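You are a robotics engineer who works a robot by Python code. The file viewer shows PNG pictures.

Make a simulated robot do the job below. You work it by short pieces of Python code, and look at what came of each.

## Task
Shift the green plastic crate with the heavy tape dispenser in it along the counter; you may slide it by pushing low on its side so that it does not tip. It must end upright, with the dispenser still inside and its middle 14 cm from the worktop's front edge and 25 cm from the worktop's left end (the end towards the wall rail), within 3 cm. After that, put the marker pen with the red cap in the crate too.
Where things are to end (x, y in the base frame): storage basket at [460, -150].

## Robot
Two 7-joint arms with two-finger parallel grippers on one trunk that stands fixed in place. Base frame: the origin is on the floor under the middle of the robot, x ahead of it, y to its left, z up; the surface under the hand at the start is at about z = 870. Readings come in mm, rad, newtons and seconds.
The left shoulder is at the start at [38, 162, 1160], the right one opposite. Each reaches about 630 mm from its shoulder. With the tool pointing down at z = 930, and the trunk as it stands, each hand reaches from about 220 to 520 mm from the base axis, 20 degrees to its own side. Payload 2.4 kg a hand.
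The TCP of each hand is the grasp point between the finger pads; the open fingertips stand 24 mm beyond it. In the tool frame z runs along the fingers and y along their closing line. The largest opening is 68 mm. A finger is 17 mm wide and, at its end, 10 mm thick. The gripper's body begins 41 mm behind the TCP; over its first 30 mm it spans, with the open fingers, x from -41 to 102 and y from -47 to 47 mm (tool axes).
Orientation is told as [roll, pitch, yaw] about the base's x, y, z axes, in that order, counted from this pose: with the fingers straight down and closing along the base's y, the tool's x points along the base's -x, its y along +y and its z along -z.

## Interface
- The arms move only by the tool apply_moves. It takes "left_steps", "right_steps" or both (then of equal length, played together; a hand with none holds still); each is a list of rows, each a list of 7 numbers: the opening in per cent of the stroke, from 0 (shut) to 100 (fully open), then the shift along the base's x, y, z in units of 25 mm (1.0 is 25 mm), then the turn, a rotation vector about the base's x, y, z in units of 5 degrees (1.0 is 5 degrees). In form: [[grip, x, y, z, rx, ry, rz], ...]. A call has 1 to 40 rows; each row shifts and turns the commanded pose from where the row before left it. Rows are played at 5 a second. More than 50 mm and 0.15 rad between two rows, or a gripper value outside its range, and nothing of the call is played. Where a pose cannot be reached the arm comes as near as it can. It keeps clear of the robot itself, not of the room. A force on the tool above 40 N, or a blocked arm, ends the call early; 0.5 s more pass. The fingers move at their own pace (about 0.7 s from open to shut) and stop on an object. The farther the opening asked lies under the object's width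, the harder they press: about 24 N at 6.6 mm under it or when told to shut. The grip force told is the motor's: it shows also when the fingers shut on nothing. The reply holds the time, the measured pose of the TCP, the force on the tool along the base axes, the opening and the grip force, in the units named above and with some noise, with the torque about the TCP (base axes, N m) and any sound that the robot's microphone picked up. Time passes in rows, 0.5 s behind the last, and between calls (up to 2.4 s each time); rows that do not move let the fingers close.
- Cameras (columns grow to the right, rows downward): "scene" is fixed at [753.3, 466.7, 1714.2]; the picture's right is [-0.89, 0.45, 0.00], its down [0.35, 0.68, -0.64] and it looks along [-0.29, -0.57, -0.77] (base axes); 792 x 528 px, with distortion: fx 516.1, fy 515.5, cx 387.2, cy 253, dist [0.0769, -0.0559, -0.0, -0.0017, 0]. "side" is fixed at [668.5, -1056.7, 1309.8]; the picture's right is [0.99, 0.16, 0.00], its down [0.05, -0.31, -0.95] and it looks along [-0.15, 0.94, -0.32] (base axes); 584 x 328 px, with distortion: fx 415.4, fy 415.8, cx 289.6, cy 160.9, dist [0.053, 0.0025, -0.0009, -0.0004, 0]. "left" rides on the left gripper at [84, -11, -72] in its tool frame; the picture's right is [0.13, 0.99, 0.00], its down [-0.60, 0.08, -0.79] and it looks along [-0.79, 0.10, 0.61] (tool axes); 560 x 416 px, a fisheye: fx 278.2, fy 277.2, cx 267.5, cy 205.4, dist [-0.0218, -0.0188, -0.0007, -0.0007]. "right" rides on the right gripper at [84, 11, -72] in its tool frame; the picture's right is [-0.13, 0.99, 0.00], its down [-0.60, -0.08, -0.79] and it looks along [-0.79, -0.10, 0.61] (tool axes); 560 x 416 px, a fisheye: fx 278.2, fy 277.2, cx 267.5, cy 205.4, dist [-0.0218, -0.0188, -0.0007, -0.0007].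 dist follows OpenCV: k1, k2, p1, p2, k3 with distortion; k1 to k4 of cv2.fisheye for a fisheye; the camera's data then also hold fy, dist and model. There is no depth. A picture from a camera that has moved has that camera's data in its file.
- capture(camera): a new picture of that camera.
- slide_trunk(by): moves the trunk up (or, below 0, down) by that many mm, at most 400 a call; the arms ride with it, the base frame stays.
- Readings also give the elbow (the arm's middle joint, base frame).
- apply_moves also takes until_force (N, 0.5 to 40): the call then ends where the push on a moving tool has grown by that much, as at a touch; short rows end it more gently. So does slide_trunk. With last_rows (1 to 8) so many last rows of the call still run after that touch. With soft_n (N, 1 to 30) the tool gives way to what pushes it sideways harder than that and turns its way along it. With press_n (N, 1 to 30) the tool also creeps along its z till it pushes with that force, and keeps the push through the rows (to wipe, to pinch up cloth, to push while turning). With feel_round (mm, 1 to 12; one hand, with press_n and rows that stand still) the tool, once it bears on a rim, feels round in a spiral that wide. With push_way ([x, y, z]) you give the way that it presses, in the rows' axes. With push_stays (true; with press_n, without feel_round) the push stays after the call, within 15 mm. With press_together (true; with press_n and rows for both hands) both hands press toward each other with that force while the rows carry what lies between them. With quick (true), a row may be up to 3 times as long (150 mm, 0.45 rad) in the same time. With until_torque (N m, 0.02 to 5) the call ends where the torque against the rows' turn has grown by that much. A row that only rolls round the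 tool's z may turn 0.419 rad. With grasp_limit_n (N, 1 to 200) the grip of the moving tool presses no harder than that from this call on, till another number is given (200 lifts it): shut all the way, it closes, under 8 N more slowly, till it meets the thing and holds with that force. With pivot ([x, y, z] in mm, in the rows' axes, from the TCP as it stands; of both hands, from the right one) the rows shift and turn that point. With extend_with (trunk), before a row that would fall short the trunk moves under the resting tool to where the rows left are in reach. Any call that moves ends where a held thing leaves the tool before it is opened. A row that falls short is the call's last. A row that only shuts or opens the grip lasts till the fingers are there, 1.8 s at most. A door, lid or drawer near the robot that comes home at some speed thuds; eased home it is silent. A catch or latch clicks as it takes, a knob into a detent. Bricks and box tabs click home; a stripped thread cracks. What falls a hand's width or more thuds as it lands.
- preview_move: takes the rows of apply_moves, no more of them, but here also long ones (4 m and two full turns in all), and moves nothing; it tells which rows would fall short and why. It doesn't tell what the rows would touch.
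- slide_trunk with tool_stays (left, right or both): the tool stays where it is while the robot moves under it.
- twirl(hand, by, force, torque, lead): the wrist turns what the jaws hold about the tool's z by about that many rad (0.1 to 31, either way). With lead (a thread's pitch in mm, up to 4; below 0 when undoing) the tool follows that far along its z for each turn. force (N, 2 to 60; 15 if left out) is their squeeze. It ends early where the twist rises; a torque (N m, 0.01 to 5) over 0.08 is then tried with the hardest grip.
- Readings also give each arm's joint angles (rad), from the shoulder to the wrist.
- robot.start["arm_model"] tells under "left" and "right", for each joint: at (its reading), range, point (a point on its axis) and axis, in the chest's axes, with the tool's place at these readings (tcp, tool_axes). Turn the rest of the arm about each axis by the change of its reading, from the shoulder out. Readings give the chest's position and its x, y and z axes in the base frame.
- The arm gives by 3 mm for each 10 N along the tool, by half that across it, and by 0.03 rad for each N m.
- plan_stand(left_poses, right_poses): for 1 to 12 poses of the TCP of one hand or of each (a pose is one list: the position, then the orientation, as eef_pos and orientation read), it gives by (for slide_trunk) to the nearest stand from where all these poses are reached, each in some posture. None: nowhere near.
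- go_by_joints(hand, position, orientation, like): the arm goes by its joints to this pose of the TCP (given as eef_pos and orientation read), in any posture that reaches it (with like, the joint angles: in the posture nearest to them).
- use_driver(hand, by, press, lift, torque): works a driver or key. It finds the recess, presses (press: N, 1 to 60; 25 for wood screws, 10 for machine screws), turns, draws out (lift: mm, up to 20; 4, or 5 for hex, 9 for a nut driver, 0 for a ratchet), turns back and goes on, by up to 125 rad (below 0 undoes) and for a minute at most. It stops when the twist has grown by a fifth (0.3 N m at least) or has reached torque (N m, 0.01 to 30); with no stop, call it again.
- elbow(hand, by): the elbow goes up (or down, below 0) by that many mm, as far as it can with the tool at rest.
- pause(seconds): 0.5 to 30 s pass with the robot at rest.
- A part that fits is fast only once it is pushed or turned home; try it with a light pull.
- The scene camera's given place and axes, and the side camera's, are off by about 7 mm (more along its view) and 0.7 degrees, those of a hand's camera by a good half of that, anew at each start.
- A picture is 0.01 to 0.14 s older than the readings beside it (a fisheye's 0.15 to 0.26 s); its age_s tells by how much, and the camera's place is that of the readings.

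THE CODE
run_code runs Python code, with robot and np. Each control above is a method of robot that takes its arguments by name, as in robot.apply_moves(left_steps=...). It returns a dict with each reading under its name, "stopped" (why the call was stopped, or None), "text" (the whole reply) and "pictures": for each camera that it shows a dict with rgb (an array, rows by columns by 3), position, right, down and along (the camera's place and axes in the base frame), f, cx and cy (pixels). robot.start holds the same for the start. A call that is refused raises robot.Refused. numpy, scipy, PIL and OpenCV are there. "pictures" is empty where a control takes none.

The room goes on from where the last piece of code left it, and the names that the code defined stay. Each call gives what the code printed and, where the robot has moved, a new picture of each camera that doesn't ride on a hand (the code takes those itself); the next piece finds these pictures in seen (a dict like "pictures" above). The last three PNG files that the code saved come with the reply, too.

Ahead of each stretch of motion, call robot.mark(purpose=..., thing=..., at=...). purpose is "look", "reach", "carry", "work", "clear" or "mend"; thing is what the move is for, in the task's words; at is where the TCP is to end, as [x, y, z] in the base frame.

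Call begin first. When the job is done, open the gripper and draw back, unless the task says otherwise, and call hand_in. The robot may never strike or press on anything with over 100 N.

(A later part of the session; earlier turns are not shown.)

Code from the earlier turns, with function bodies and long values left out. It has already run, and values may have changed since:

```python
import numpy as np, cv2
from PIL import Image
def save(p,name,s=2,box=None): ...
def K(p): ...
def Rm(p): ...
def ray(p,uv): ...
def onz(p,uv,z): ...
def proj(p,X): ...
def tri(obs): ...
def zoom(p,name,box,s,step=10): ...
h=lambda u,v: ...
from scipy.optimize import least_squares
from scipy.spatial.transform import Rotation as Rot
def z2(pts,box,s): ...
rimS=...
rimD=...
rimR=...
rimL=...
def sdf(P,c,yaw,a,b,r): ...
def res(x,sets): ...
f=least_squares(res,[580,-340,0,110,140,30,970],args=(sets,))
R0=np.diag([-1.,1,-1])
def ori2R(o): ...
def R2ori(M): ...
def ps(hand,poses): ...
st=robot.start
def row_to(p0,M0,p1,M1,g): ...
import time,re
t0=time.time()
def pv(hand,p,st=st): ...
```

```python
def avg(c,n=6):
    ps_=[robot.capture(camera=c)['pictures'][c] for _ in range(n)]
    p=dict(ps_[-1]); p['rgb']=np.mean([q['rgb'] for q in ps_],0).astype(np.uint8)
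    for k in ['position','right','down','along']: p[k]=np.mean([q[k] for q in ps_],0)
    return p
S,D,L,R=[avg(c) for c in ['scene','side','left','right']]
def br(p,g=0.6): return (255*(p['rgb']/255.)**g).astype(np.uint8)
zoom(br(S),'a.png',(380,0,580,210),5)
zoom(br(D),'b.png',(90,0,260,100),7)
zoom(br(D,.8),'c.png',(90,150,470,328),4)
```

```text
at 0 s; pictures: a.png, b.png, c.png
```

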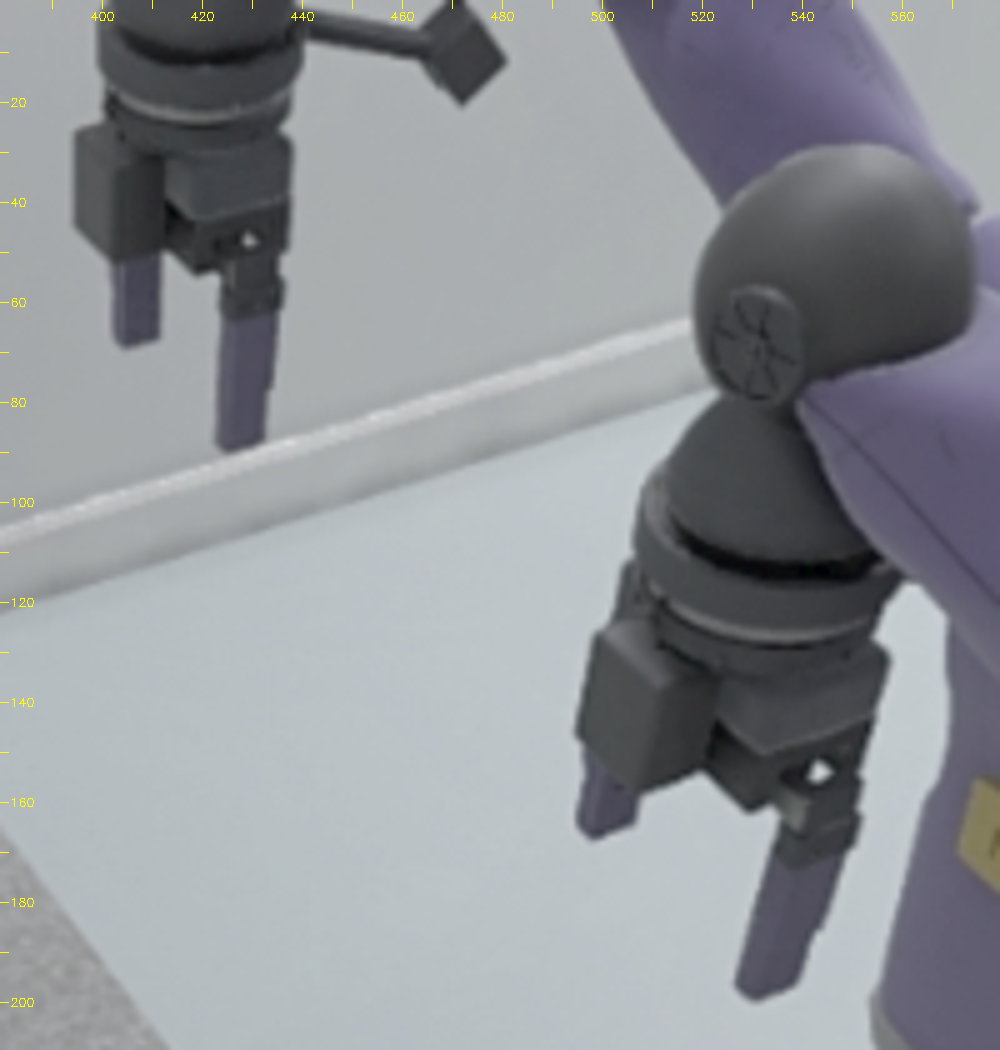

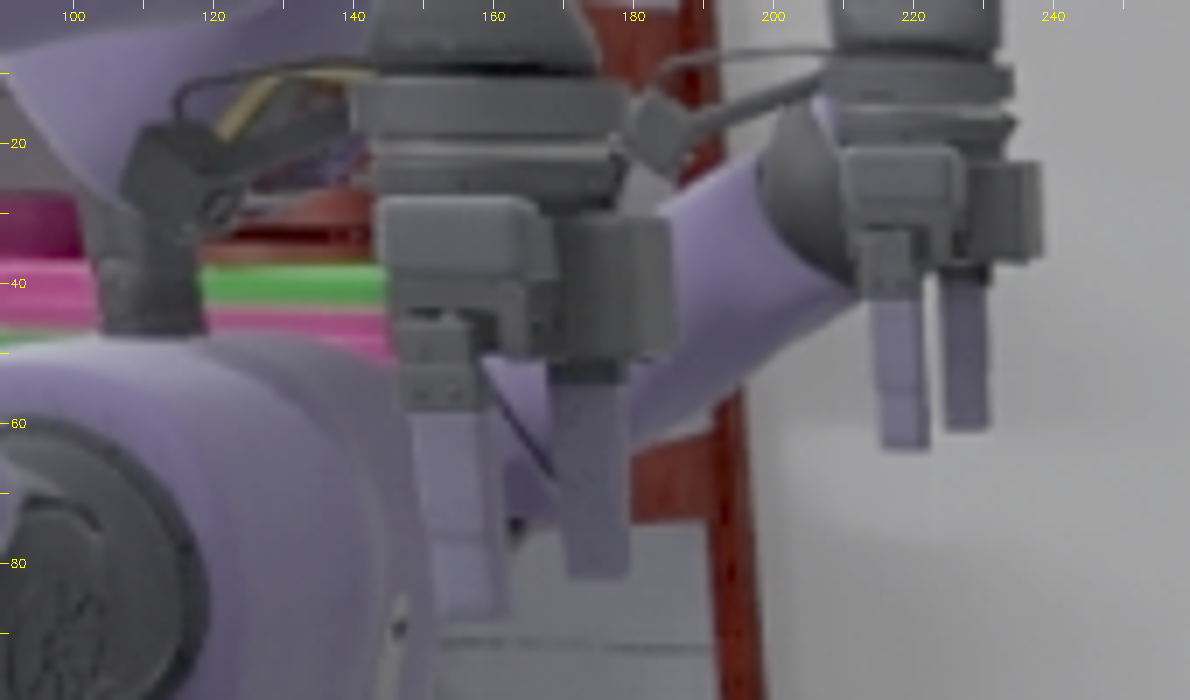

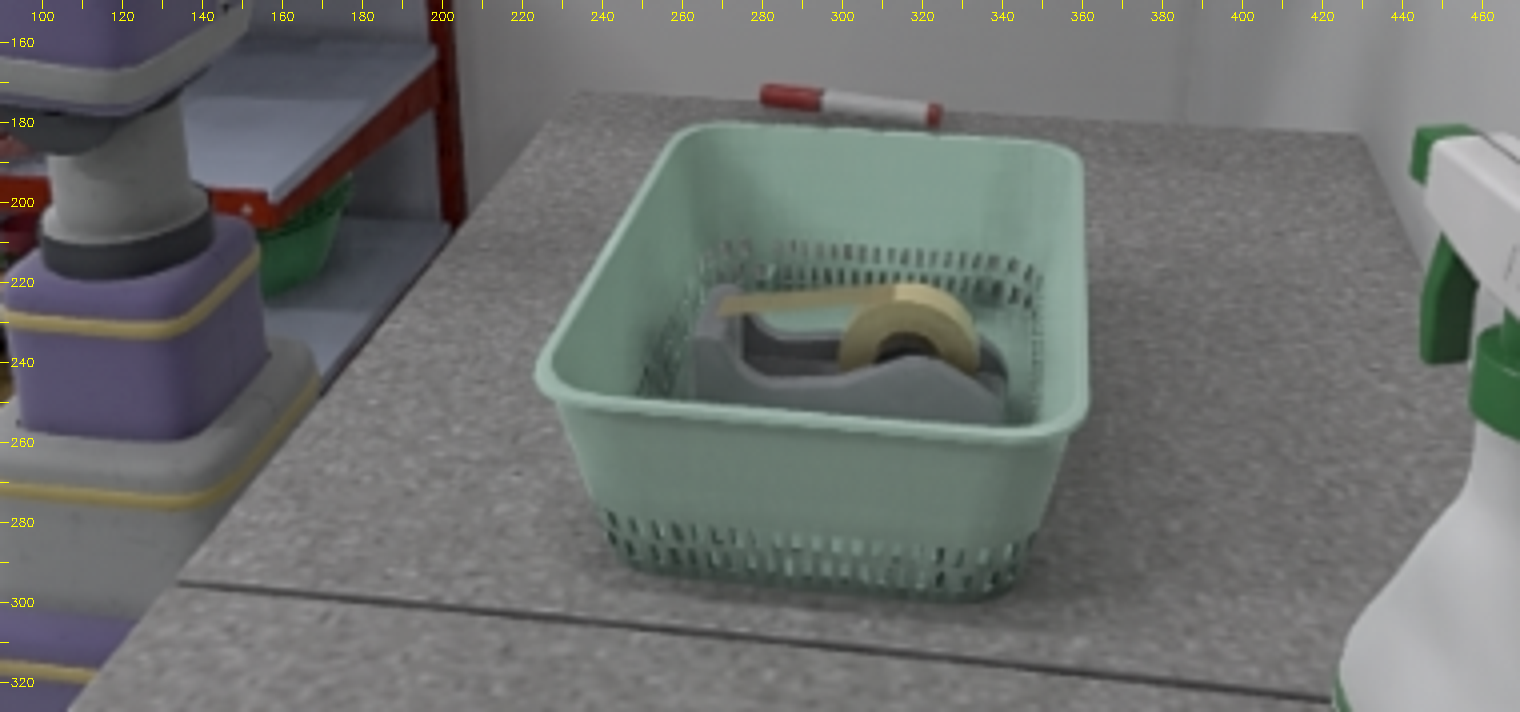

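```python
AM=robot.start['arm_model']
def fk(hand,q,cp,ca):
    m=AM[hand];T=np.eye(3);t=np.zeros(3);pts=[]
    for i in range(7):
        p=np.array(m['point'][i]);a=np.array(m['axis'][i]);a=a/np.linalg.norm(a)
        pts.append(T@p+t)
        Ri=Rot.from_rotvec(a*(q[i]-m['at'][i])).as_matrix()
        t=T@(p-Ri@p)+t;T=T@Ri
    C=np.array(ca).T
    return C@(T@np.array(m['tcp'])+t)+cp, C@T@np.array(m['tool_axes']).T,[C@p+cp for p in pts]
cp0=np.array(st['chest position']);ca0=np.array(st['chest axes'])
for hd in ['left','right']:
    p,M,pts=fk(hd,st[hd+'_joint angles'],cp0,ca0);print(p,R2ori(M),pts[3])
def ik(hand,p,M,q0,cp,ca,w=1.0,qref=None):
    rg=np.array(AM[hand]['range']); qref=np.array(q0) if qref is None else np.array(qref)
    def f(q):
        P,MM,_=fk(hand,q,cp,ca)
        return np.r_[P-p,200*Rot.from_matrix(MM@M.T).as_rotvec(),w*(q-qref)]
    s=least_squares(f,np.clip(q0,rg[:,0]+.06,rg[:,1]-.06),bounds=(rg[:,0]+.05,rg[:,1]-.05))
    return s.x,np.linalg.norm(s.fun[:6])
rng=np.random.default_rng(0)
def allik(hand,p,M,cp,ca,n=30):
    rg=np.array(AM[hand]['range']);out=[]
    for i in range(n):
        q,e=ik(hand,np.array(p),M,rng.uniform(rg[:,0],rg[:,1]),cp,ca,w=.5,qref=st[hand+'_joint angles'])
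        if e<2 and not any(np.abs(q-o).max()<.1 for o in out): out.append(q)
    return out
cp=cp0+[0,0,-80]
for q in allik('right',[505,-230,1010],ori2R([0,-.15,0]),cp,ca0):
    print(q.round(2),fk('right',q,cp,ca0)[2][3].round(),np.abs(q-st['right_joint angles']).round(2))

# bundle adjustment
def adj(p,d):
    q=dict(p);Q=Rot.from_rotvec(d[3:]).as_matrix();q['position']=p['position']+d[:3]
    for k in ['right','down','along']: q[k]=Q@p[k]
    return q
zz=lambda u,v:z2([(u,v)],(90,150),4)[0]
za=lambda u,v:z2([(u,v)],(380,0),5)[0]
zb=lambda u,v:z2([(u,v)],(90,0),7)[0]
pl,pr=np.array(st['left_eef_pos']),np.array(st['right_eef_pos'])
def ba(x):
    s,d,l,r=[adj(p,x[6*i:6*i+6]) for i,p in enumerate([S,D,L,R])]
    c=x[24:31];zt,xf,yl,xb,ys=x[31:36];m1=np.r_[x[36:38],zt+10];m2=np.r_[x[38:40],zt+9]
    o=[]
    for i in range(4): o+=list(x[6*i:6*i+3]/(6 if i<2 else 3))+list(x[6*i+3:6*i+6]/(.009 if i<2 else .005))
    o+=[(zt-870)/2]
    o+=list(res(c,[(s,rimS),(d,rimD),(r,rimR)])/1.5)+list(res(c,[(l,rimL)])/4)
    for p,uv,X,sg in [(s,h(1008,657),[xf,yl,zt],1),(l,h(612,17),[xf,yl,zt],1),(r,h(965,65),[xf,yl,zt],1),(d,zz(578,92),[xf,yl,zt],1),
        (s,h(399,950),[xb,yl,zt],1),(l,h(522,456),[xb,yl,zt],1),(d,zz(1358,133),[xb,yl,zt],1),
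        (s,h(735,302),[xf,ys,zt],1),(r,h(260,88),[xf,ys,zt],1),(d,zz(177,582),[xf,ys,zt],1),(s,h(270,449),[xb,ys,zt],1),(r,h(432,472),[xb,ys,zt],1),(l,h(146,424),[xb,ys,zt],1),
        (s,h(870,708),m1,1),(l,h(565,185),m1,1),(r,h(935,199),m1,1),(d,(279.5,173),m1,1),(s,h(726,747),m2,1),(l,h(520,302),m2,1),(r,h(885,297),m2,1),(d,(325,178),m2,1),
        (d,zb(472,620),pr+[0,-39,-24],1),(d,zb(597,578),pr+[0,39,-24],1),(d,zb(905,449),pl+[0,-39,-24],1),(d,zb(967,429),pl+[0,39,-24],1),
        (s,za(137,342),pr+[0,-39,-24],1.5),(s,za(240,443),pr+[0,39,-24],1.5),(s,za(606,824),pl+[0,-39,-24],1.5),(s,za(767,985),pl+[0,39,-24],1.5)]:
        o+=list((proj(p,X)[0]-uv)/sg)
    return np.array(o)
x0=np.r_[np.zeros(24),f.x,870,320,100,895,-500,463,87,600,64]
B=least_squares(ba,x0,x_scale='jac');np.set_printoptions(suppress=True,linewidth=160)
print(B.x[:24].reshape(4,6).round(3));print(B.x[24:].round(3),np.std(B.fun))
dS,dD=B.x[:6],B.x[6:12]
S2,D2,L2,R2=[adj(p,B.x[6*i:6*i+6]) for i,p in enumerate([S,D,L,R])]
print('foot S',[onz(S2,u,870).round() for u in z2([(470,908),(520,905),(700,838),(880,765)],(200,125),6)])
print('foot D',[onz(D2,u,870).round() for u in z2([(285,795),(400,810),(600,828),(800,842),(865,825)],(200,160),6)])
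print('foot R',[onz(R2,u,870).round() for u in z2([(235,152),(400,122),(600,95),(830,78)],(140,90),5)])
print('disp foot',[onz(S2,u,874).round() for u in z2([(385,715),(450,715),(600,655),(750,610)],(200,125),6)])
print('tape end',tri([(S2,z2([(700,437)],(200,125),6)[0]),(D2,z2([(420,400)],(200,160),6)[0]),(R2,z2([(540,275)],(140,90),5)[0])]))
print('roll top',tri([(S2,z2([(470,480)],(200,125),6)[0]),(D2,z2([(683,378)],(200,160),6)[0]),(R2,z2([(580,477)],(140,90),5)[0])]))
```

```text
[ 318.76845129   42.75808711 1226.12534921] [ 0.00090702 -0.0030189  -0.00040092] [ 234.1093914   219.59382424 1287.13342225]
[ 305.06767988 -281.27079725 1214.71269617] [-0.00099476 -0.00409429  0.00103115] [  96.84094223 -332.44528365 1319.84918401]
[ 1.7  -0.06  0.92  0.54 -0.95 -1.8  -0.38] [ 277. -169. 1109.] [1.84 2.35 0.38 1.01 0.09 3.56 2.43]
[ 1.92 -0.1   1.82  0.54  1.31  1.56  2.72] [ 271. -163. 1139.] [2.06 2.4  1.28 1.01 2.17 0.21 5.53]
[[-2.161  3.38  -0.789 -0.007 -0.004  0.   ]
 [ 0.302  3.894  1.985 -0.006  0.001 -0.012]
 [ 4.09  -0.118 -3.343  0.005  0.    -0.002]
 [ 7.692 -0.923 -3.256  0.003  0.002  0.005]]
[ 581.237 -340.93    -0.     110.39   150.858   30.035  964.263  868.729  318.641   98.129  894.468 -502.81   466.856   87.357  600.912   64.121] 0.5986880434145447
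foot S [array([ 661., -218.,  870.]), array([ 645., -212.,  870.]), array([ 579., -211.,  870.]), array([ 509., -213.,  870.])]
foot D [array([ 506., -468.,  870.]), array([ 539., -470.,  870.]), array([ 596., -470.,  870.]), array([ 651., -467.,  870.]), array([ 669., -457.,  870.])]
foot R [array([ 492., -452.,  870.]), array([ 491., -389.,  870.]), array([ 490., -317.,  870.]), array([ 492., -238.,  870.])]
disp foot [array([ 659., -313.,  874.]), array([ 638., -302.,  874.]), array([ 580., -305.,  874.]), array([ 523., -301.,  874.])]
tape end (array([ 520.3, -340.2,  929.1]), [0.6, 0.4, 0.5])
roll top (array([ 605.4, -340.3,  943.7]), [0.2, 0.2, 0.2])
at 0 s; pictures: none, as the robot has not moved
```

```python
def OR(pitch,yaw,roll=0): return Rot.from_euler('x',roll).as_matrix()@Rot.from_euler('y',pitch).as_matrix()@Rot.from_euler('z',yaw).as_matrix()@R0
q0=np.array(st['right_joint angles'])
for dz in [0,-60,-100]:
  cp=cp0+[6,-2,dz-2]
  for P,pt,yw in [([500,-232,1025],-.2,-1.0),([470,-235,1050],-.2,-1.0),([420,-245,1080],-.1,-1.0)]:
    for q in allik('right',P,OR(pt,yw),cp,ca0,n=16):
        path=np.array([fk('right',q0+(q-q0)*s,cp,ca0)[0] for s in np.linspace(0,1,21)])
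        a,b=path[0],path[-1];u=(b-a)/np.linalg.norm(b-a);dev=np.linalg.norm((path-a)-np.outer((path-a)@u,u),axis=1)
        print(dz,P,q.round(2),'elbow',fk('right',q,cp,ca0)[2][3].round(),'dev',dev.max().round(),'len',np.linalg.norm(np.diff(path,axis=0),axis=1).sum().round(),'minz',path[:,2].min().round())
```

```text
0 [500, -232, 1025] [ 1.55 -0.29  1.21  0.99 -1.18 -1.64  0.36] elbow [ 280. -120. 1145.] dev 395.0 len 1315.0 minz 995.0
0 [500, -232, 1025] [ 1.34  0.48 -0.67  0.99 -2.31  1.8  -1.93] elbow [ 260. -260. 1113.] dev 215.0 len 595.0 minz 983.0
0 [500, -232, 1025] [ 1.75 -0.31  1.64  0.99  1.6   1.44 -2.82] elbow [ 278. -115. 1180.] dev 346.0 len 1305.0 minz 974.0
0 [470, -235, 1050] [ 1.3   0.58 -0.62  1.25 -2.24  1.95 -1.82] elbow [ 247. -282. 1107.] dev 195.0 len 531.0 minz 1012.0
0 [470, -235, 1050] [ 1.29  0.57 -0.6   1.25  0.87 -1.96  1.31] elbow [ 248. -280. 1105.] dev 283.0 len 821.0 minz 1044.0
0 [470, -235, 1050] [ 1.49 -0.35  1.05  1.25 -1.12 -1.82  0.24] elbow [ 275. -103. 1136.] dev 357.0 len 1205.0 minz 1025.0
0 [470, -235, 1050] [ 2.07 -0.35  2.09  1.25 -1.93 -1.23  0.22] elbow [ 261. -103. 1243.] dev 436.0 len 1614.0 minz 979.0
0 [470, -235, 1050] [-0.92  2.52  0.74  1.25  2.09 -1.13  1.38] elbow [ 225. -290. 1253.] dev 234.0 len 651.0 minz 1050.0
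0 [470, -235, 1050] [-0.92  2.52  0.74  1.25 -1.05  1.13 -1.76] elbow [ 226. -290. 1253.] dev 19.0 len 237.0 minz 1050.0
0 [420, -245, 1080] [-0.64  2.52  0.47  1.45  2.29 -1.17  1.33] elbow [ 193. -295. 1295.] dev 230.0 len 635.0 minz 1080.0
0 [420, -245, 1080] [ 1.51  0.83 -0.98  1.45  1.35 -1.96  1.53] elbow [ 221. -327. 1148.] dev 254.0 len 744.0 minz 1074.0
0 [420, -245, 1080] [ 1.51  0.83 -0.98  1.45 -1.79  1.96 -1.61] elbow [ 221. -327. 1149.] dev 165.0 len 438.0 minz 1048.0
-60 [500, -232, 1025] [ 1.53  0.45 -0.7   0.89 -2.29  1.89 -1.95] elbow [ 267. -253. 1092.] dev 216.0 len 596.0 minz 957.0
-60 [500, -232, 1025] [ 1.67 -0.23  1.12  0.89 -1.17 -1.77  0.42] elbow [ 282. -133. 1116.] dev 392.0 len 1327.0 minz 977.0
-60 [500, -232, 1025] [ 1.93 -0.26  1.75  0.89  1.41  1.5  -2.75] elbow [ 273. -127. 1160.] dev 322.0 len 1319.0 minz 945.0
-60 [500, -232, 1025] [ 1.48  0.38 -0.49  0.89  0.65 -1.96  1.12] elbow [ 271. -241. 1083.] dev 329.0 len 936.0 minz 1003.0
-60 [470, -235, 1050] [ 2.09 -0.35  1.88  1.14  1.27  1.47 -2.88] elbow [ 258. -105. 1191.] dev 301.0 len 1280.0 minz 963.0
-60 [470, -235, 1050] [ 1.58  0.61 -0.86  1.14 -2.03  1.96 -1.79] elbow [ 251. -286. 1101.] dev 190.0 len 523.0 minz 986.0
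-60 [470, -235, 1050] [ 2.09 -0.35  1.88  1.14 -1.87 -1.47  0.26] elbow [ 258. -105. 1191.] dev 404.0 len 1567.0 minz 963.0
-60 [470, -235, 1050] [ 1.7  -0.33  1.13  1.14 -1.27 -1.86  0.26] elbow [ 277. -110. 1123.] dev 362.0 len 1277.0 minz 1004.0
-60 [470, -235, 1050] [-0.88  2.52  0.9   1.14 -1.09  1.36 -1.79] elbow [ 221. -288. 1204.] dev 16.0 len 199.0 minz 1050.0
-60 [470, -235, 1050] [ 1.77 -0.35  1.26  1.14  1.76  1.79 -2.9 ] elbow [ 274. -105. 1135.] dev 264.0 len 1104.0 minz 988.0
-60 [470, -235, 1050] [-0.88  2.52  0.9   1.14  2.06 -1.36  1.35] elbow [ 221. -288. 1204.] dev 245.0 len 673.0 minz 1050.0
-60 [470, -235, 1050] [ 1.58  0.61 -0.86  1.14  1.11 -1.96  1.35] elbow [ 251. -286. 1101.] dev 291.0 len 823.0 minz 1035.0
-60 [420, -245, 1080] [ 1.85  0.81 -1.27  1.31  1.55 -1.96  1.5 ] elbow [ 221. -321. 1144.] dev 266.0 len 758.0 minz 1063.0
-60 [420, -245, 1080] [ 1.85  0.81 -1.27  1.31 -1.6   1.96 -1.64] elbow [ 221. -321. 1144.] dev 162.0 len 442.0 minz 1016.0
-60 [420, -245, 1080] [-0.59  2.52  0.61  1.31 -0.85  1.4  -1.84] elbow [ 186. -292. 1244.] dev 6.0 len 137.0 minz 1080.0
-60 [420, -245, 1080] [-0.59  2.52  0.61  1.31  2.29 -1.4   1.3 ] elbow [ 186. -292. 1244.] dev 238.0 len 658.0 minz 1080.0
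-100 [500, -232, 1025] [ 1.68  0.4  -0.73  0.74 -2.28  1.93 -2.01] elbow [ 270. -241. 1085.] dev 220.0 len 614.0 minz 932.0
-100 [500, -232, 1025] [ 1.65  0.37 -0.63  0.74  0.75 -1.96  1.11] elbow [ 272. -237. 1081.] dev 339.0 len 956.0 minz 989.0
-100 [500, -232, 1025] [ 1.77 -0.16  1.05  0.74 -1.13 -1.84  0.5 ] elbow [ 280. -149. 1100.] dev 396.0 len 1354.0 minz 961.0
-100 [500, -232, 1025] [ 2.06 -0.18  1.92  0.74  1.2   1.53 -2.65] elbow [ 267. -145. 1147.] dev 311.0 len 1369.0 minz 917.0
-100 [470, -235, 1050] [ 1.77  0.59 -1.02  1.01 -1.91  1.96 -1.81] elbow [ 251. -279. 1098.] dev 188.0 len 533.0 minz 961.0
-100 [470, -235, 1050] [ 1.79 -0.26  1.08  1.01 -1.26 -1.94  0.33] elbow [ 276. -125. 1106.] dev 364.0 len 1303.0 minz 988.0
-100 [470, -235, 1050] [ 1.77  0.59 -1.02  1.01  1.23 -1.96  1.33] elbow [ 251. -279. 1098.] dev 301.0 len 843.0 minz 1022.0
-100 [470, -235, 1050] [-0.96  2.52  1.23  1.01 -1.27  1.6  -1.8 ] elbow [ 228. -284. 1157.] dev 21.0 len 184.0 minz 1050.0
-100 [420, -245, 1080] [-0.62  2.52  0.78  1.16  2.22 -1.59  1.3 ] elbow [ 190. -289. 1203.] dev 234.0 len 686.0 minz 1080.0
-100 [420, -245, 1080] [ 2.07  0.75 -1.47  1.16  1.67 -1.96  1.44] elbow [ 218. -309. 1140.] dev 278.0 len 780.0 minz 1047.0
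-100 [420, -245, 1080] [-0.63  2.52  0.78  1.16 -0.92  1.59 -1.85] elbow [ 190. -289. 1203.] dev 8.0 len 122.0 minz 1080.0
-100 [420, -245, 1080] [ 2.   -0.35  1.33  1.16 -1.67 -1.96  0.13] elbow [ 261. -107. 1145.] dev 335.0 len 1364.0 minz 1000.0
at 0 s; pictures: none, as the robot has not moved
```

```python
cp=cp0+[6,-2,-2]
q=np.array([1.4,0.6,-0.75,1.2,-2.1,1.9,-1.8])
for P,pt in [([455,-238,1055],-.2),([490,-236,1020],-.2),([505,-230,985],-.18),([505,-230,936],-.15),([470,-173,933],-.1),([440,-125,932],-.06),([410,-78,932],-.05),([382,-31,932],-.05),([390,-45,990],-.1),([370,-120,1040],-.15),([330,-260,1050],-.2)]:
    q,e=ik('right',np.array(P),OR(pt,-1.0),q,cp,ca0,w=.5);print(P,q.round(2),round(e,1),fk('right',q,cp,ca0)[2][3].round())
    if P[2]==1055:
        qa=q.copy()
        for s in np.linspace(0,1,9):
            p,M,pts=fk('right',q0+(q-q0)*s,cp,ca0);print('   ',p.round(),M[:,2].round(2),pts[3].round())
from scipy.spatial.transform import Slerp
from scipy.interpolate import PchipInterpolator
def path_rows(p0,M0,g0,wps):
    """wps: list of (row index, pos, M, grip); smooth path through them"""
    ts=[0]+[w[0] for w in wps];P=np.array([p0]+[w[1] for w in wps],float);G=[g0]+[w[3] for w in wps]
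    t=np.arange(ts[-1]+1);Pp=PchipInterpolator(ts,P)(t);Ms=Slerp(ts,Rot.from_matrix([M0]+[w[2] for w in wps]))(t).as_matrix();Gs=np.interp(t,ts,G)
    return [[float(v) for v in row_to(Pp[i],Ms[i],Pp[i+1],Ms[i+1],Gs[i+1])] for i in range(len(t)-1)]
yl=np.pi-.17
rows=path_rows(st['left_eef_pos'],ori2R(st['left_orientation']),100,[(10,[420,75,1130],OR(-.18,yl/2),80),(21,[500,80,985],OR(-.35,yl),65),(25,[527,77,897],OR(-.35,yl),65),(29,[490,60,1020],OR(-.35,yl),65),(33,[450,-66,1010],OR(-.35,np.pi),65),(37,[454,-66,900],OR(-.35,np.pi),65)])
print(robot.preview_move(left_steps=rows)['text'])
```

```text
[455, -238, 1055] [ 1.32  0.69 -0.73  1.37 -2.09  1.92 -1.73] 0.0 [ 236. -302. 1115.]
    [ 311. -283. 1213.] [ 0. -0. -1.] [ 103. -334. 1318.]
    [ 295. -351. 1201.] [ 0.09  0.04 -1.  ] [  73. -367. 1285.]
    [ 283. -399. 1167.] [ 0.14  0.09 -0.99] [  57. -389. 1242.]
    [ 283. -422. 1121.] [ 0.15  0.14 -0.98] [  59. -401. 1196.]
    [ 301. -419. 1075.] [ 0.14  0.2  -0.97] [  77. -402. 1152.]
    [ 333. -394. 1040.] [ 0.12  0.22 -0.97] [ 110. -392. 1119.]
    [ 375. -352. 1023.] [ 0.11  0.2  -0.97] [ 152. -371. 1100.]
    [ 418. -298. 1028.] [ 0.12  0.12 -0.98] [ 196. -341. 1099.]
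    [ 455. -238. 1055.] [ 0.2  -0.   -0.98] [ 236. -302. 1115.]
[490, -236, 1020] [ 1.34  0.57 -0.8   1.09 -2.17  1.76 -1.85] 0.0 [ 250. -279. 1113.]
[505, -230, 985] [ 1.33  0.49 -0.83  0.9  -2.21  1.65 -1.92] 0.0 [ 259. -259. 1107.]
[505, -230, 936] [ 1.27  0.44 -0.85  0.78 -2.23  1.53 -1.96] 0.0 [ 259. -248. 1091.]
[470, -173, 933] [ 1.15  0.46 -0.86  1.15 -2.22  1.69 -1.68] 0.0 [ 248. -253. 1068.]
[440, -125, 932] [ 1.1   0.41 -0.88  1.34 -2.22  1.79 -1.48] 0.0 [ 246. -242. 1054.]
[410, -78, 932] [ 1.05  0.34 -0.91  1.49 -2.23  1.86 -1.3 ] 0.0 [ 245. -225. 1042.]
[382, -31, 932] [ 1.02  0.24 -0.95  1.58 -2.27  1.92 -1.14] 0.0 [ 245. -200. 1032.]
[390, -45, 990] [ 1.21  0.32 -0.99  1.65 -2.09  1.96 -1.07] 0.0 [ 262. -218. 1072.]
[370, -120, 1040] [ 1.34  0.66 -0.98  1.91 -1.83  1.96 -1.04] 0.0 [ 241. -293. 1111.]
[330, -260, 1050] [ 1.23  1.28 -0.85  2.09 -1.66  1.76 -1.4 ] 0.0 [ 131. -388. 1139.]
every row is in reach
at 0 s; pictures: scene, side
```

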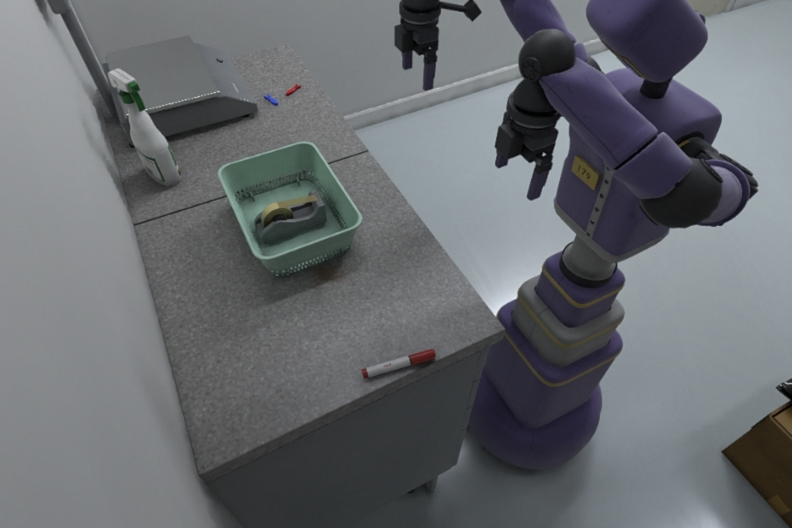

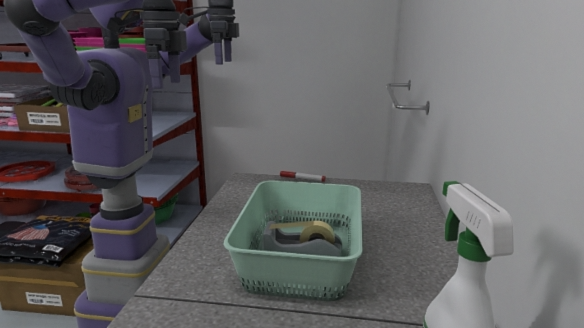

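```python
robot.mark(purpose='reach',thing='green plastic crate',at=[505,-230,935])
r=robot.go_by_joints(hand='right',position=[455,-238,1055],orientation=[float(v) for v in R2ori(OR(-.2,-1.0))],like=[float(v) for v in qa])
print(r['text']);cur=r
Ra=avg('right',3);save(Ra,'right.png',2)
```

```text
t: 2.8
left_eef_pos: [325.2, 40.5, 1223.9]
left_orientation: [0.001, 0.002, 0.0]
left_contact_force: [-0.2, -0.6, -0.7]
left_moment: [-0.01, -0.02, 0.02]
left_gripper_width: 67.9
left_grasp_force: 0.1
left_joint angles: [2.197, 0.346, -1.354, 1.421, -1.073, 2.011, -1.894]
left_elbow: [237.2, 218.9, 1288.1]
right_eef_pos: [456.2, -239.7, 1054.2]
right_orientation: [0.166, -0.105, -1.011]
right_contact_force: [-0.8, 0.0, -0.1]
right_moment: [-0.01, -0.01, 0.02]
right_gripper_width: 67.7
right_grasp_force: 0.1
right_joint angles: [1.339, 0.695, -0.752, 1.354, -2.077, 1.911, -1.731]
right_elbow: [227.5, -303.2, 1116.0]
trunk travel left (down, up): [-374.0, 476.0]
chest position: [24.7, -1.3, 1160.3]
chest axes: [[0.9968, 0.0001, -0.0804], [0.0, 1.0, 0.0011], [0.0804, -0.0011, 0.9968]]
at 3 s; pictures: scene, side, right.png
```

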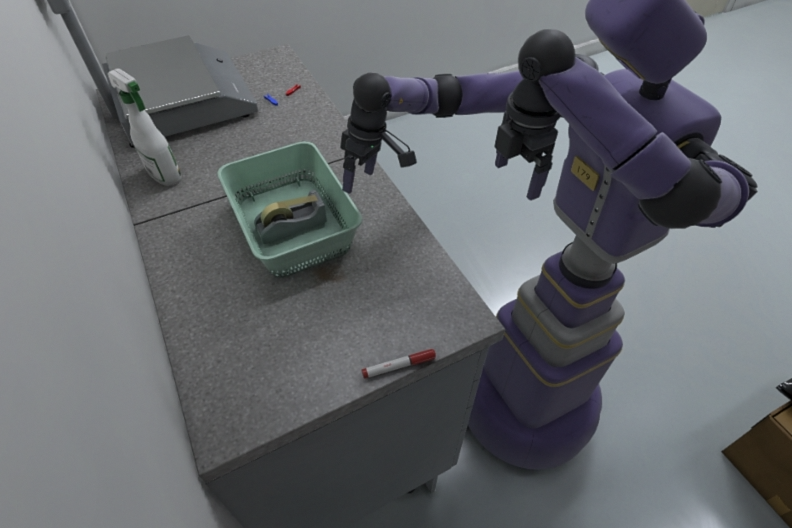

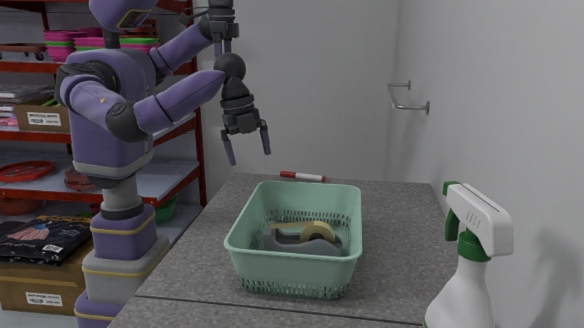

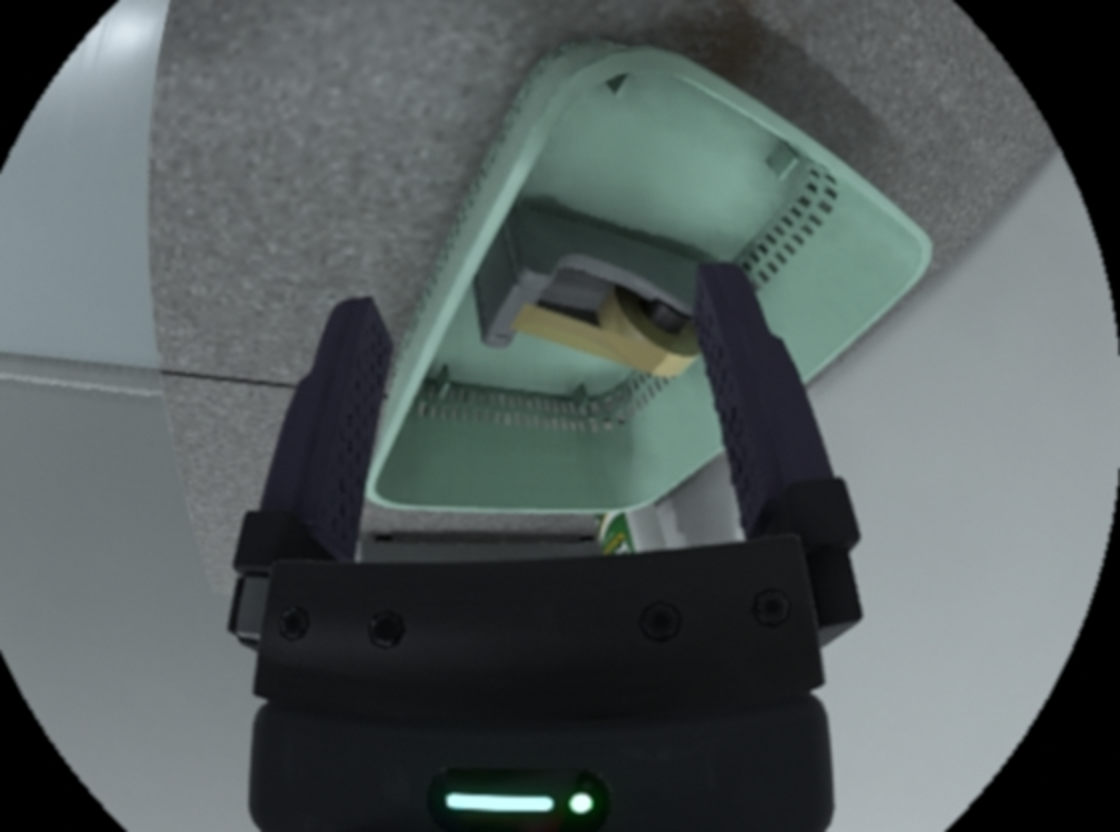

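```python
rimRa=[h(*x) for x in [(375,490),(393,440),(425,350),(470,250),(515,160),(555,100),(590,70),(630,58),(675,66),(740,100),(820,157),(890,210),(922,240),(920,272),(870,325),(815,378),(700,465),(650,503),(600,511),(500,509),(400,504)]]
g=least_squares(res,B.x[24:31],args=([(R,rimR),(Ra,rimRa)],));print(g.x.round(3),np.std(g.fun))
g=least_squares(res,B.x[24:31],args=([(S2,rimS),(D2,rimD),(Ra,rimRa)],));print(g.x.round(3),np.std(g.fun))
g=least_squares(lambda x:res(np.r_[x[:3],B.x[27:30],x[3]],[(Ra,rimRa)]),[580,-340,0,965]);print(g.x.round(3),np.std(g.fun))
def rrect(c,yaw,a,b,r,z,n=12):
    P=[]
    for k,(sx,sy) in enumerate([(1,1),(-1,1),(-1,-1),(1,-1)]):
        for t in np.linspace(k*np.pi/2,(k+1)*np.pi/2,n): P.append([sx*(a-r)+r*np.cos(t),sy*(b-r)+r*np.sin(t)])
    P=np.array(P+[P[0]]);P=np.concatenate([np.linspace(P[i],P[i+1],max(2,int(np.linalg.norm(P[i+1]-P[i])/8)))[:-1] for i in range(len(P)-1)])
    P=P@np.array([[np.cos(yaw),np.sin(yaw)],[-np.sin(yaw),np.cos(yaw)]])+c
    return np.c_[P,np.full(len(P),z)]
def overlay(p,Xs,name,s=2,box=None):
    box=box or (0,0,p['rgb'].shape[1],p['rgb'].shape[0])
    im=np.array(Image.fromarray(p['rgb']).crop(box).resize(((box[2]-box[0])*s,(box[3]-box[1])*s),Image.BICUBIC))
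    for u,v in proj(p,Xs): cv2.circle(im,(int(round((u-box[0]+.5)*s-.5)),int(round((v-box[1]+.5)*s-.5))),1,(255,0,0),-1)
    Image.fromarray(im).save(name)
overlay(Ra,rrect(B.x[24:26],*B.x[26:31]),'a.png')
rows=path_rows([455,-238,1055],OR(-.2,-1.0),100,[(3,[494,-236,1020],OR(-.2,-1),0),(5,[505,-232,985],OR(-.18,-1),0),(9,[504,-230,937],OR(-.15,-1),0),(29,[382,-31,933],OR(-.05,-1),0)])
print(robot.preview_move(right_steps=rows)['text'])
```

```text
[ 584.391 -343.033   -0.006  115.635  155.174   32.893  960.709] 2.278275472713266
[ 581.449 -340.008   -0.     111.486  151.053   30.142  964.285] 2.0630160930676227
[ 579.251 -335.805    0.002  966.746] 2.370456571332553
every row is in reach
at 3 s; pictures: scene, side, a.png
```

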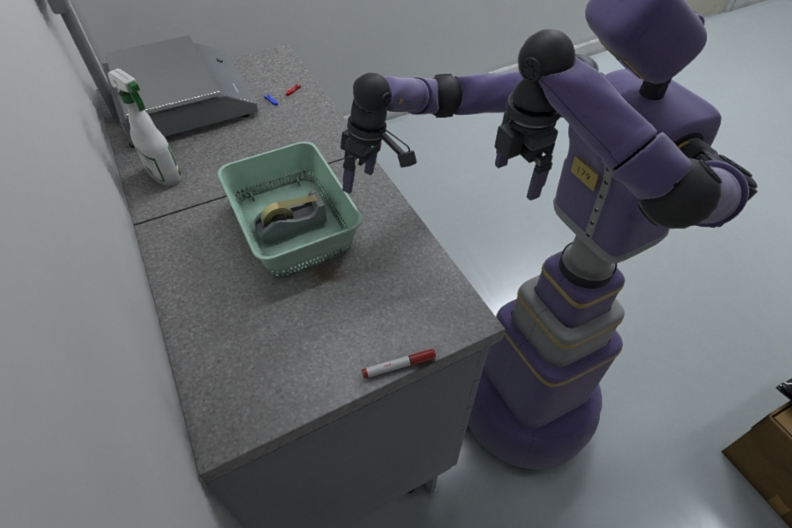

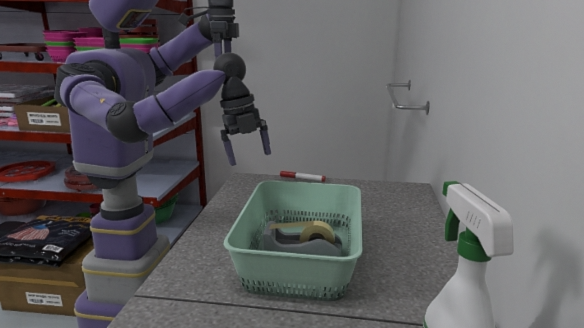

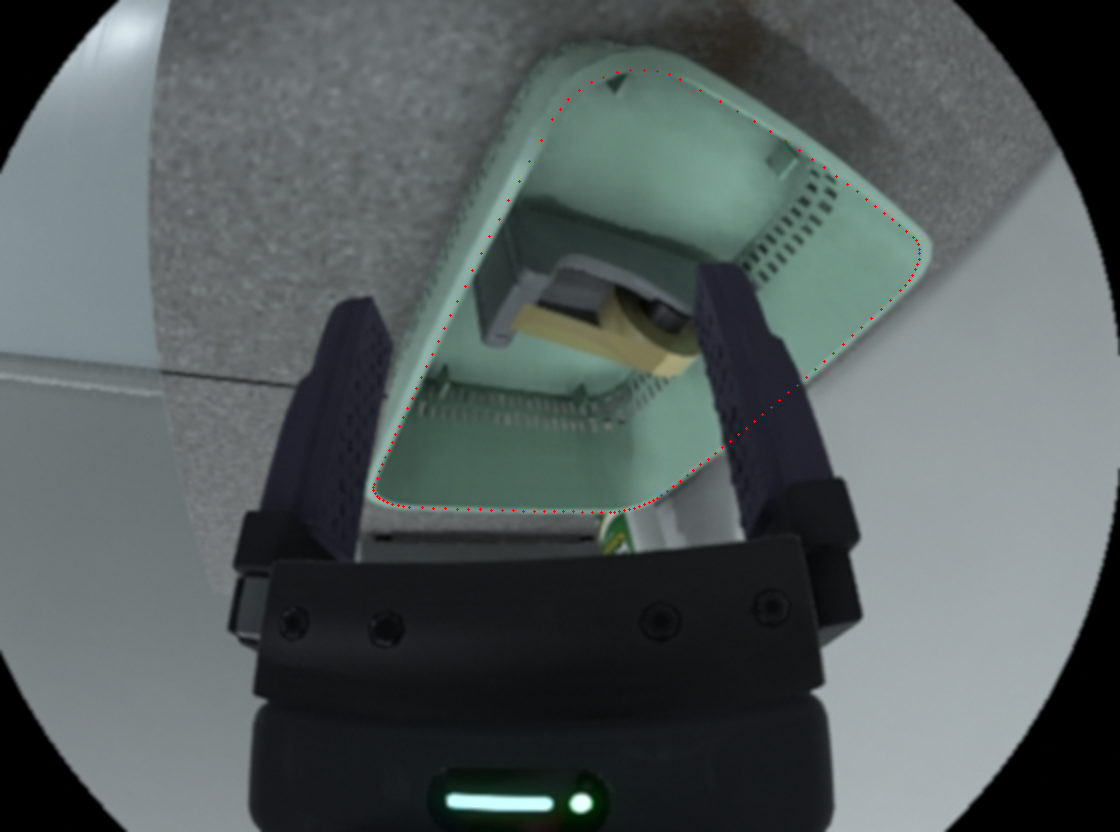

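```python
cmd={'right':[np.array([455,-238,1055.]),OR(-.2,-1.0),100],'left':[np.array(st['left_eef_pos']),ori2R([0,0,0]),100]}
def plan(**w): return {hd+'_steps':path_rows(*cmd[hd],wp) for hd,wp in w.items()}
def show(r):
    print('stopped:',r['stopped'],'t',r['t'])
    for hd in ['left','right']: print(hd,*[r[hd+k] for k in ['_eef_pos','_orientation','_contact_force','_moment','_gripper_width','_grasp_force','_joint angles','_elbow']])
    for k in r:
        if k not in st: print(k,r[k])
def go(w,**kw):
    global cur
    r=robot.apply_moves(**plan(**w),**kw);cur=r
    for hd,wp in w.items():
        cmd[hd]=[np.array(wp[-1][1],float),wp[-1][2],wp[-1][3]] if r['stopped'] is None else [np.array(r[hd+'_eef_pos']),ori2R(r[hd+'_orientation']),wp[-1][3]]
    show(r);return r
robot.mark(purpose='reach',thing='green plastic crate',at=[504,-229,937])
go({'right':[(3,[494,-235,1022],OR(-.2,-1),0),(5,[504,-231,990],OR(-.18,-1),0),(10,[504,-229,937],OR(-.15,-1),0)]})
Rb=avg('right',2);save(Rb,'right.png',2)
Db=avg('side',3);zoom(br(Db,.8),'a.png',(180,100,400,310),5)
```

```text
stopped: None t 5.4
left [325.4, 41.0, 1223.8] [0.001, 0.002, 0.0] [1.0, -0.1, -0.2] [0.02, 0.02, 0.04] 67.9 0.1 [2.197, 0.346, -1.354, 1.424, -1.073, 2.011, -1.892] [233.6, 218.4, 1285.7]
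right [507.0, -229.5, 936.0] [0.129, -0.079, -1.005] [0.6, -0.5, 0.0] [0.0, 0.0, 0.04] 0.1 19.2 [1.311, 0.463, -0.97, 0.771, -2.128, 1.494, -1.944] [255.9, -249.6, 1101.5]
right joints allow a turn about the tool's z of [5.061, -1.047]
at 5 s; pictures: scene, side, right.png, a.png
```

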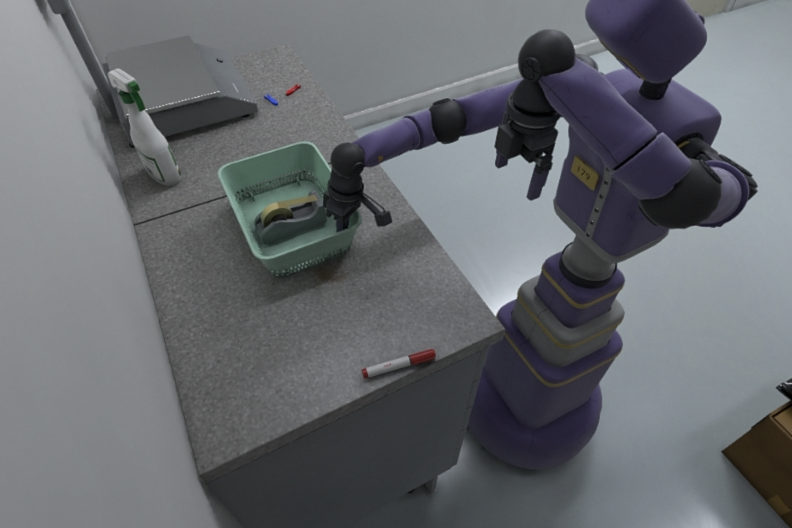

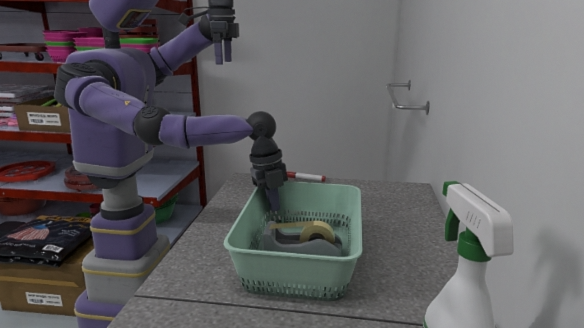

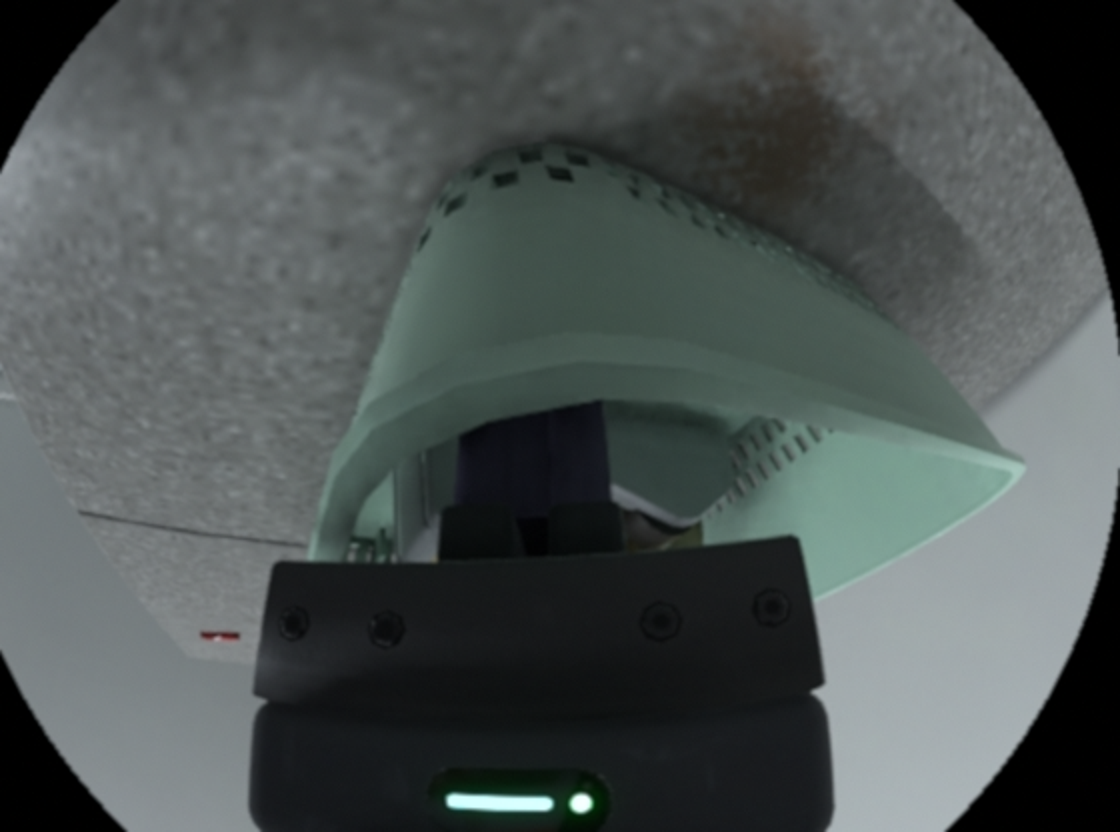

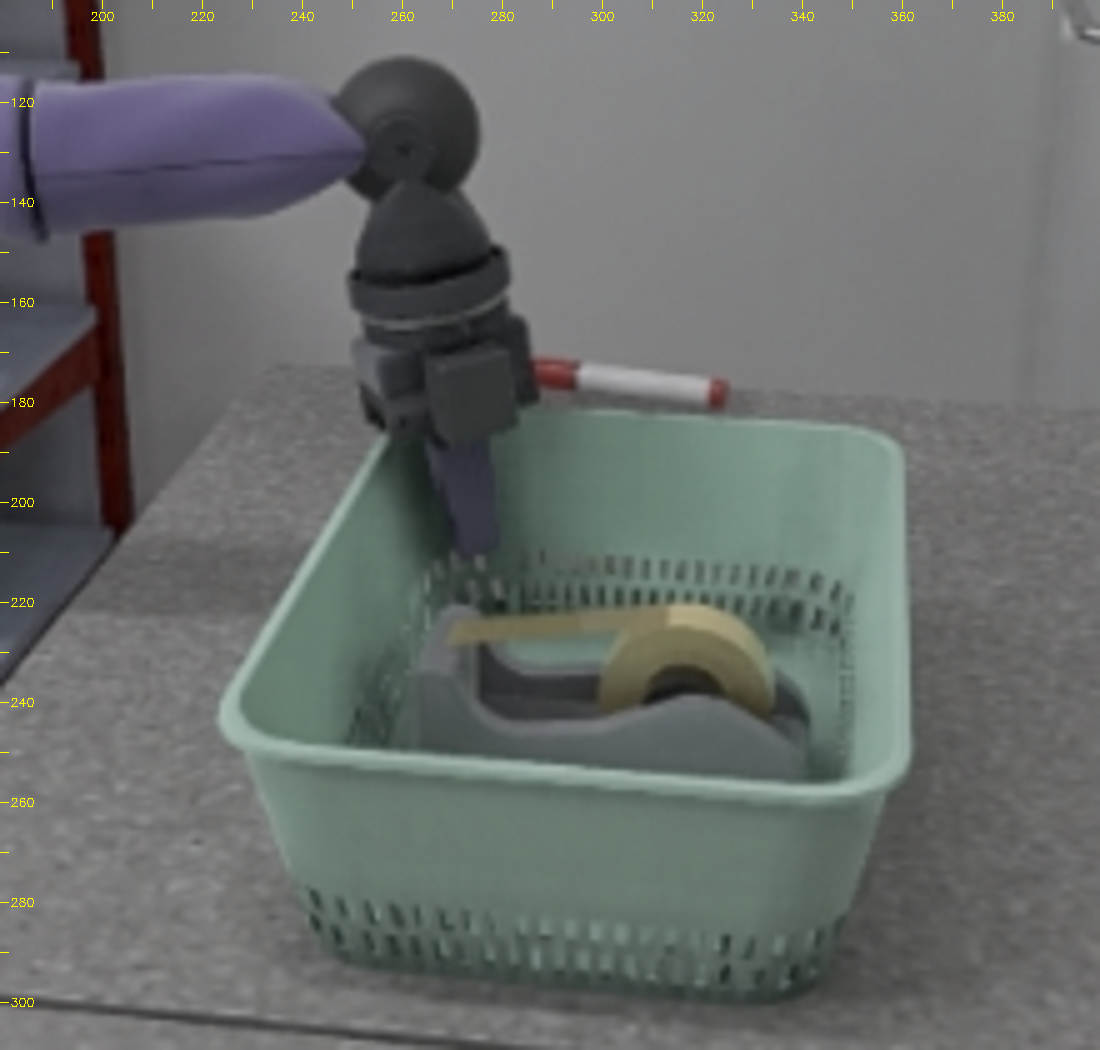

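```python
robot.mark(purpose='work',thing='green plastic crate',at=[381,-30,933])
def line_rows(hand,p1,M1,g,prof):
    p0,M0,_=cmd[hand];w=np.array(prof,float);w/=w.sum()
    full=np.array(row_to(p0,M0,p1,M1,g)[1:])
    return [[g,*map(float,full*k)] for k in w]
def line(hand,p1,M1,g,prof,**kw):
    global cur
    r=robot.apply_moves(**{hand+'_steps':line_rows(hand,p1,M1,g,prof)},**kw);cur=r
    cmd[hand]=[np.array(p1,float),M1,g] if r['stopped'] is None else [np.array(r[hand+'_eef_pos']),ori2R(r[hand+'_orientation']),g]
    show(r);return r
line('right',[448,-139,935],OR(-.02,-1),0,[4,5,6,7,8,10,11,11,11,11,11,8])
Rb=avg('right',2);save(Rb,'right.png',2)
Db=avg('side',3);zoom(br(Db,.8),'a.png',(160,100,380,310),5)
Sb=avg('scene',3);zoom(br(Sb,.8),'b.png',(230,130,450,330),5)
```

```text
stopped: None t 8.1
left [325.5, 40.7, 1224.3] [0.001, 0.004, 0.0] [0.4, 0.5, -0.5] [-0.03, -0.01, -0.03] 67.9 0.1 [2.196, 0.346, -1.354, 1.422, -1.073, 2.011, -1.892] [233.6, 218.4, 1285.7]
right [450.6, -138.7, 934.4] [0.018, -0.016, -1.004] [1.2, -2.1, 2.3] [-0.02, -0.03, -0.05] 0.1 19.0 [1.208, 0.449, -1.011, 1.225, -2.089, 1.73, -1.524] [247.6, -246.4, 1078.8]
right joints allow a turn about the tool's z of [4.538, -1.396]
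at 8 s; pictures: scene, side, right.png, a.png, b.png
```

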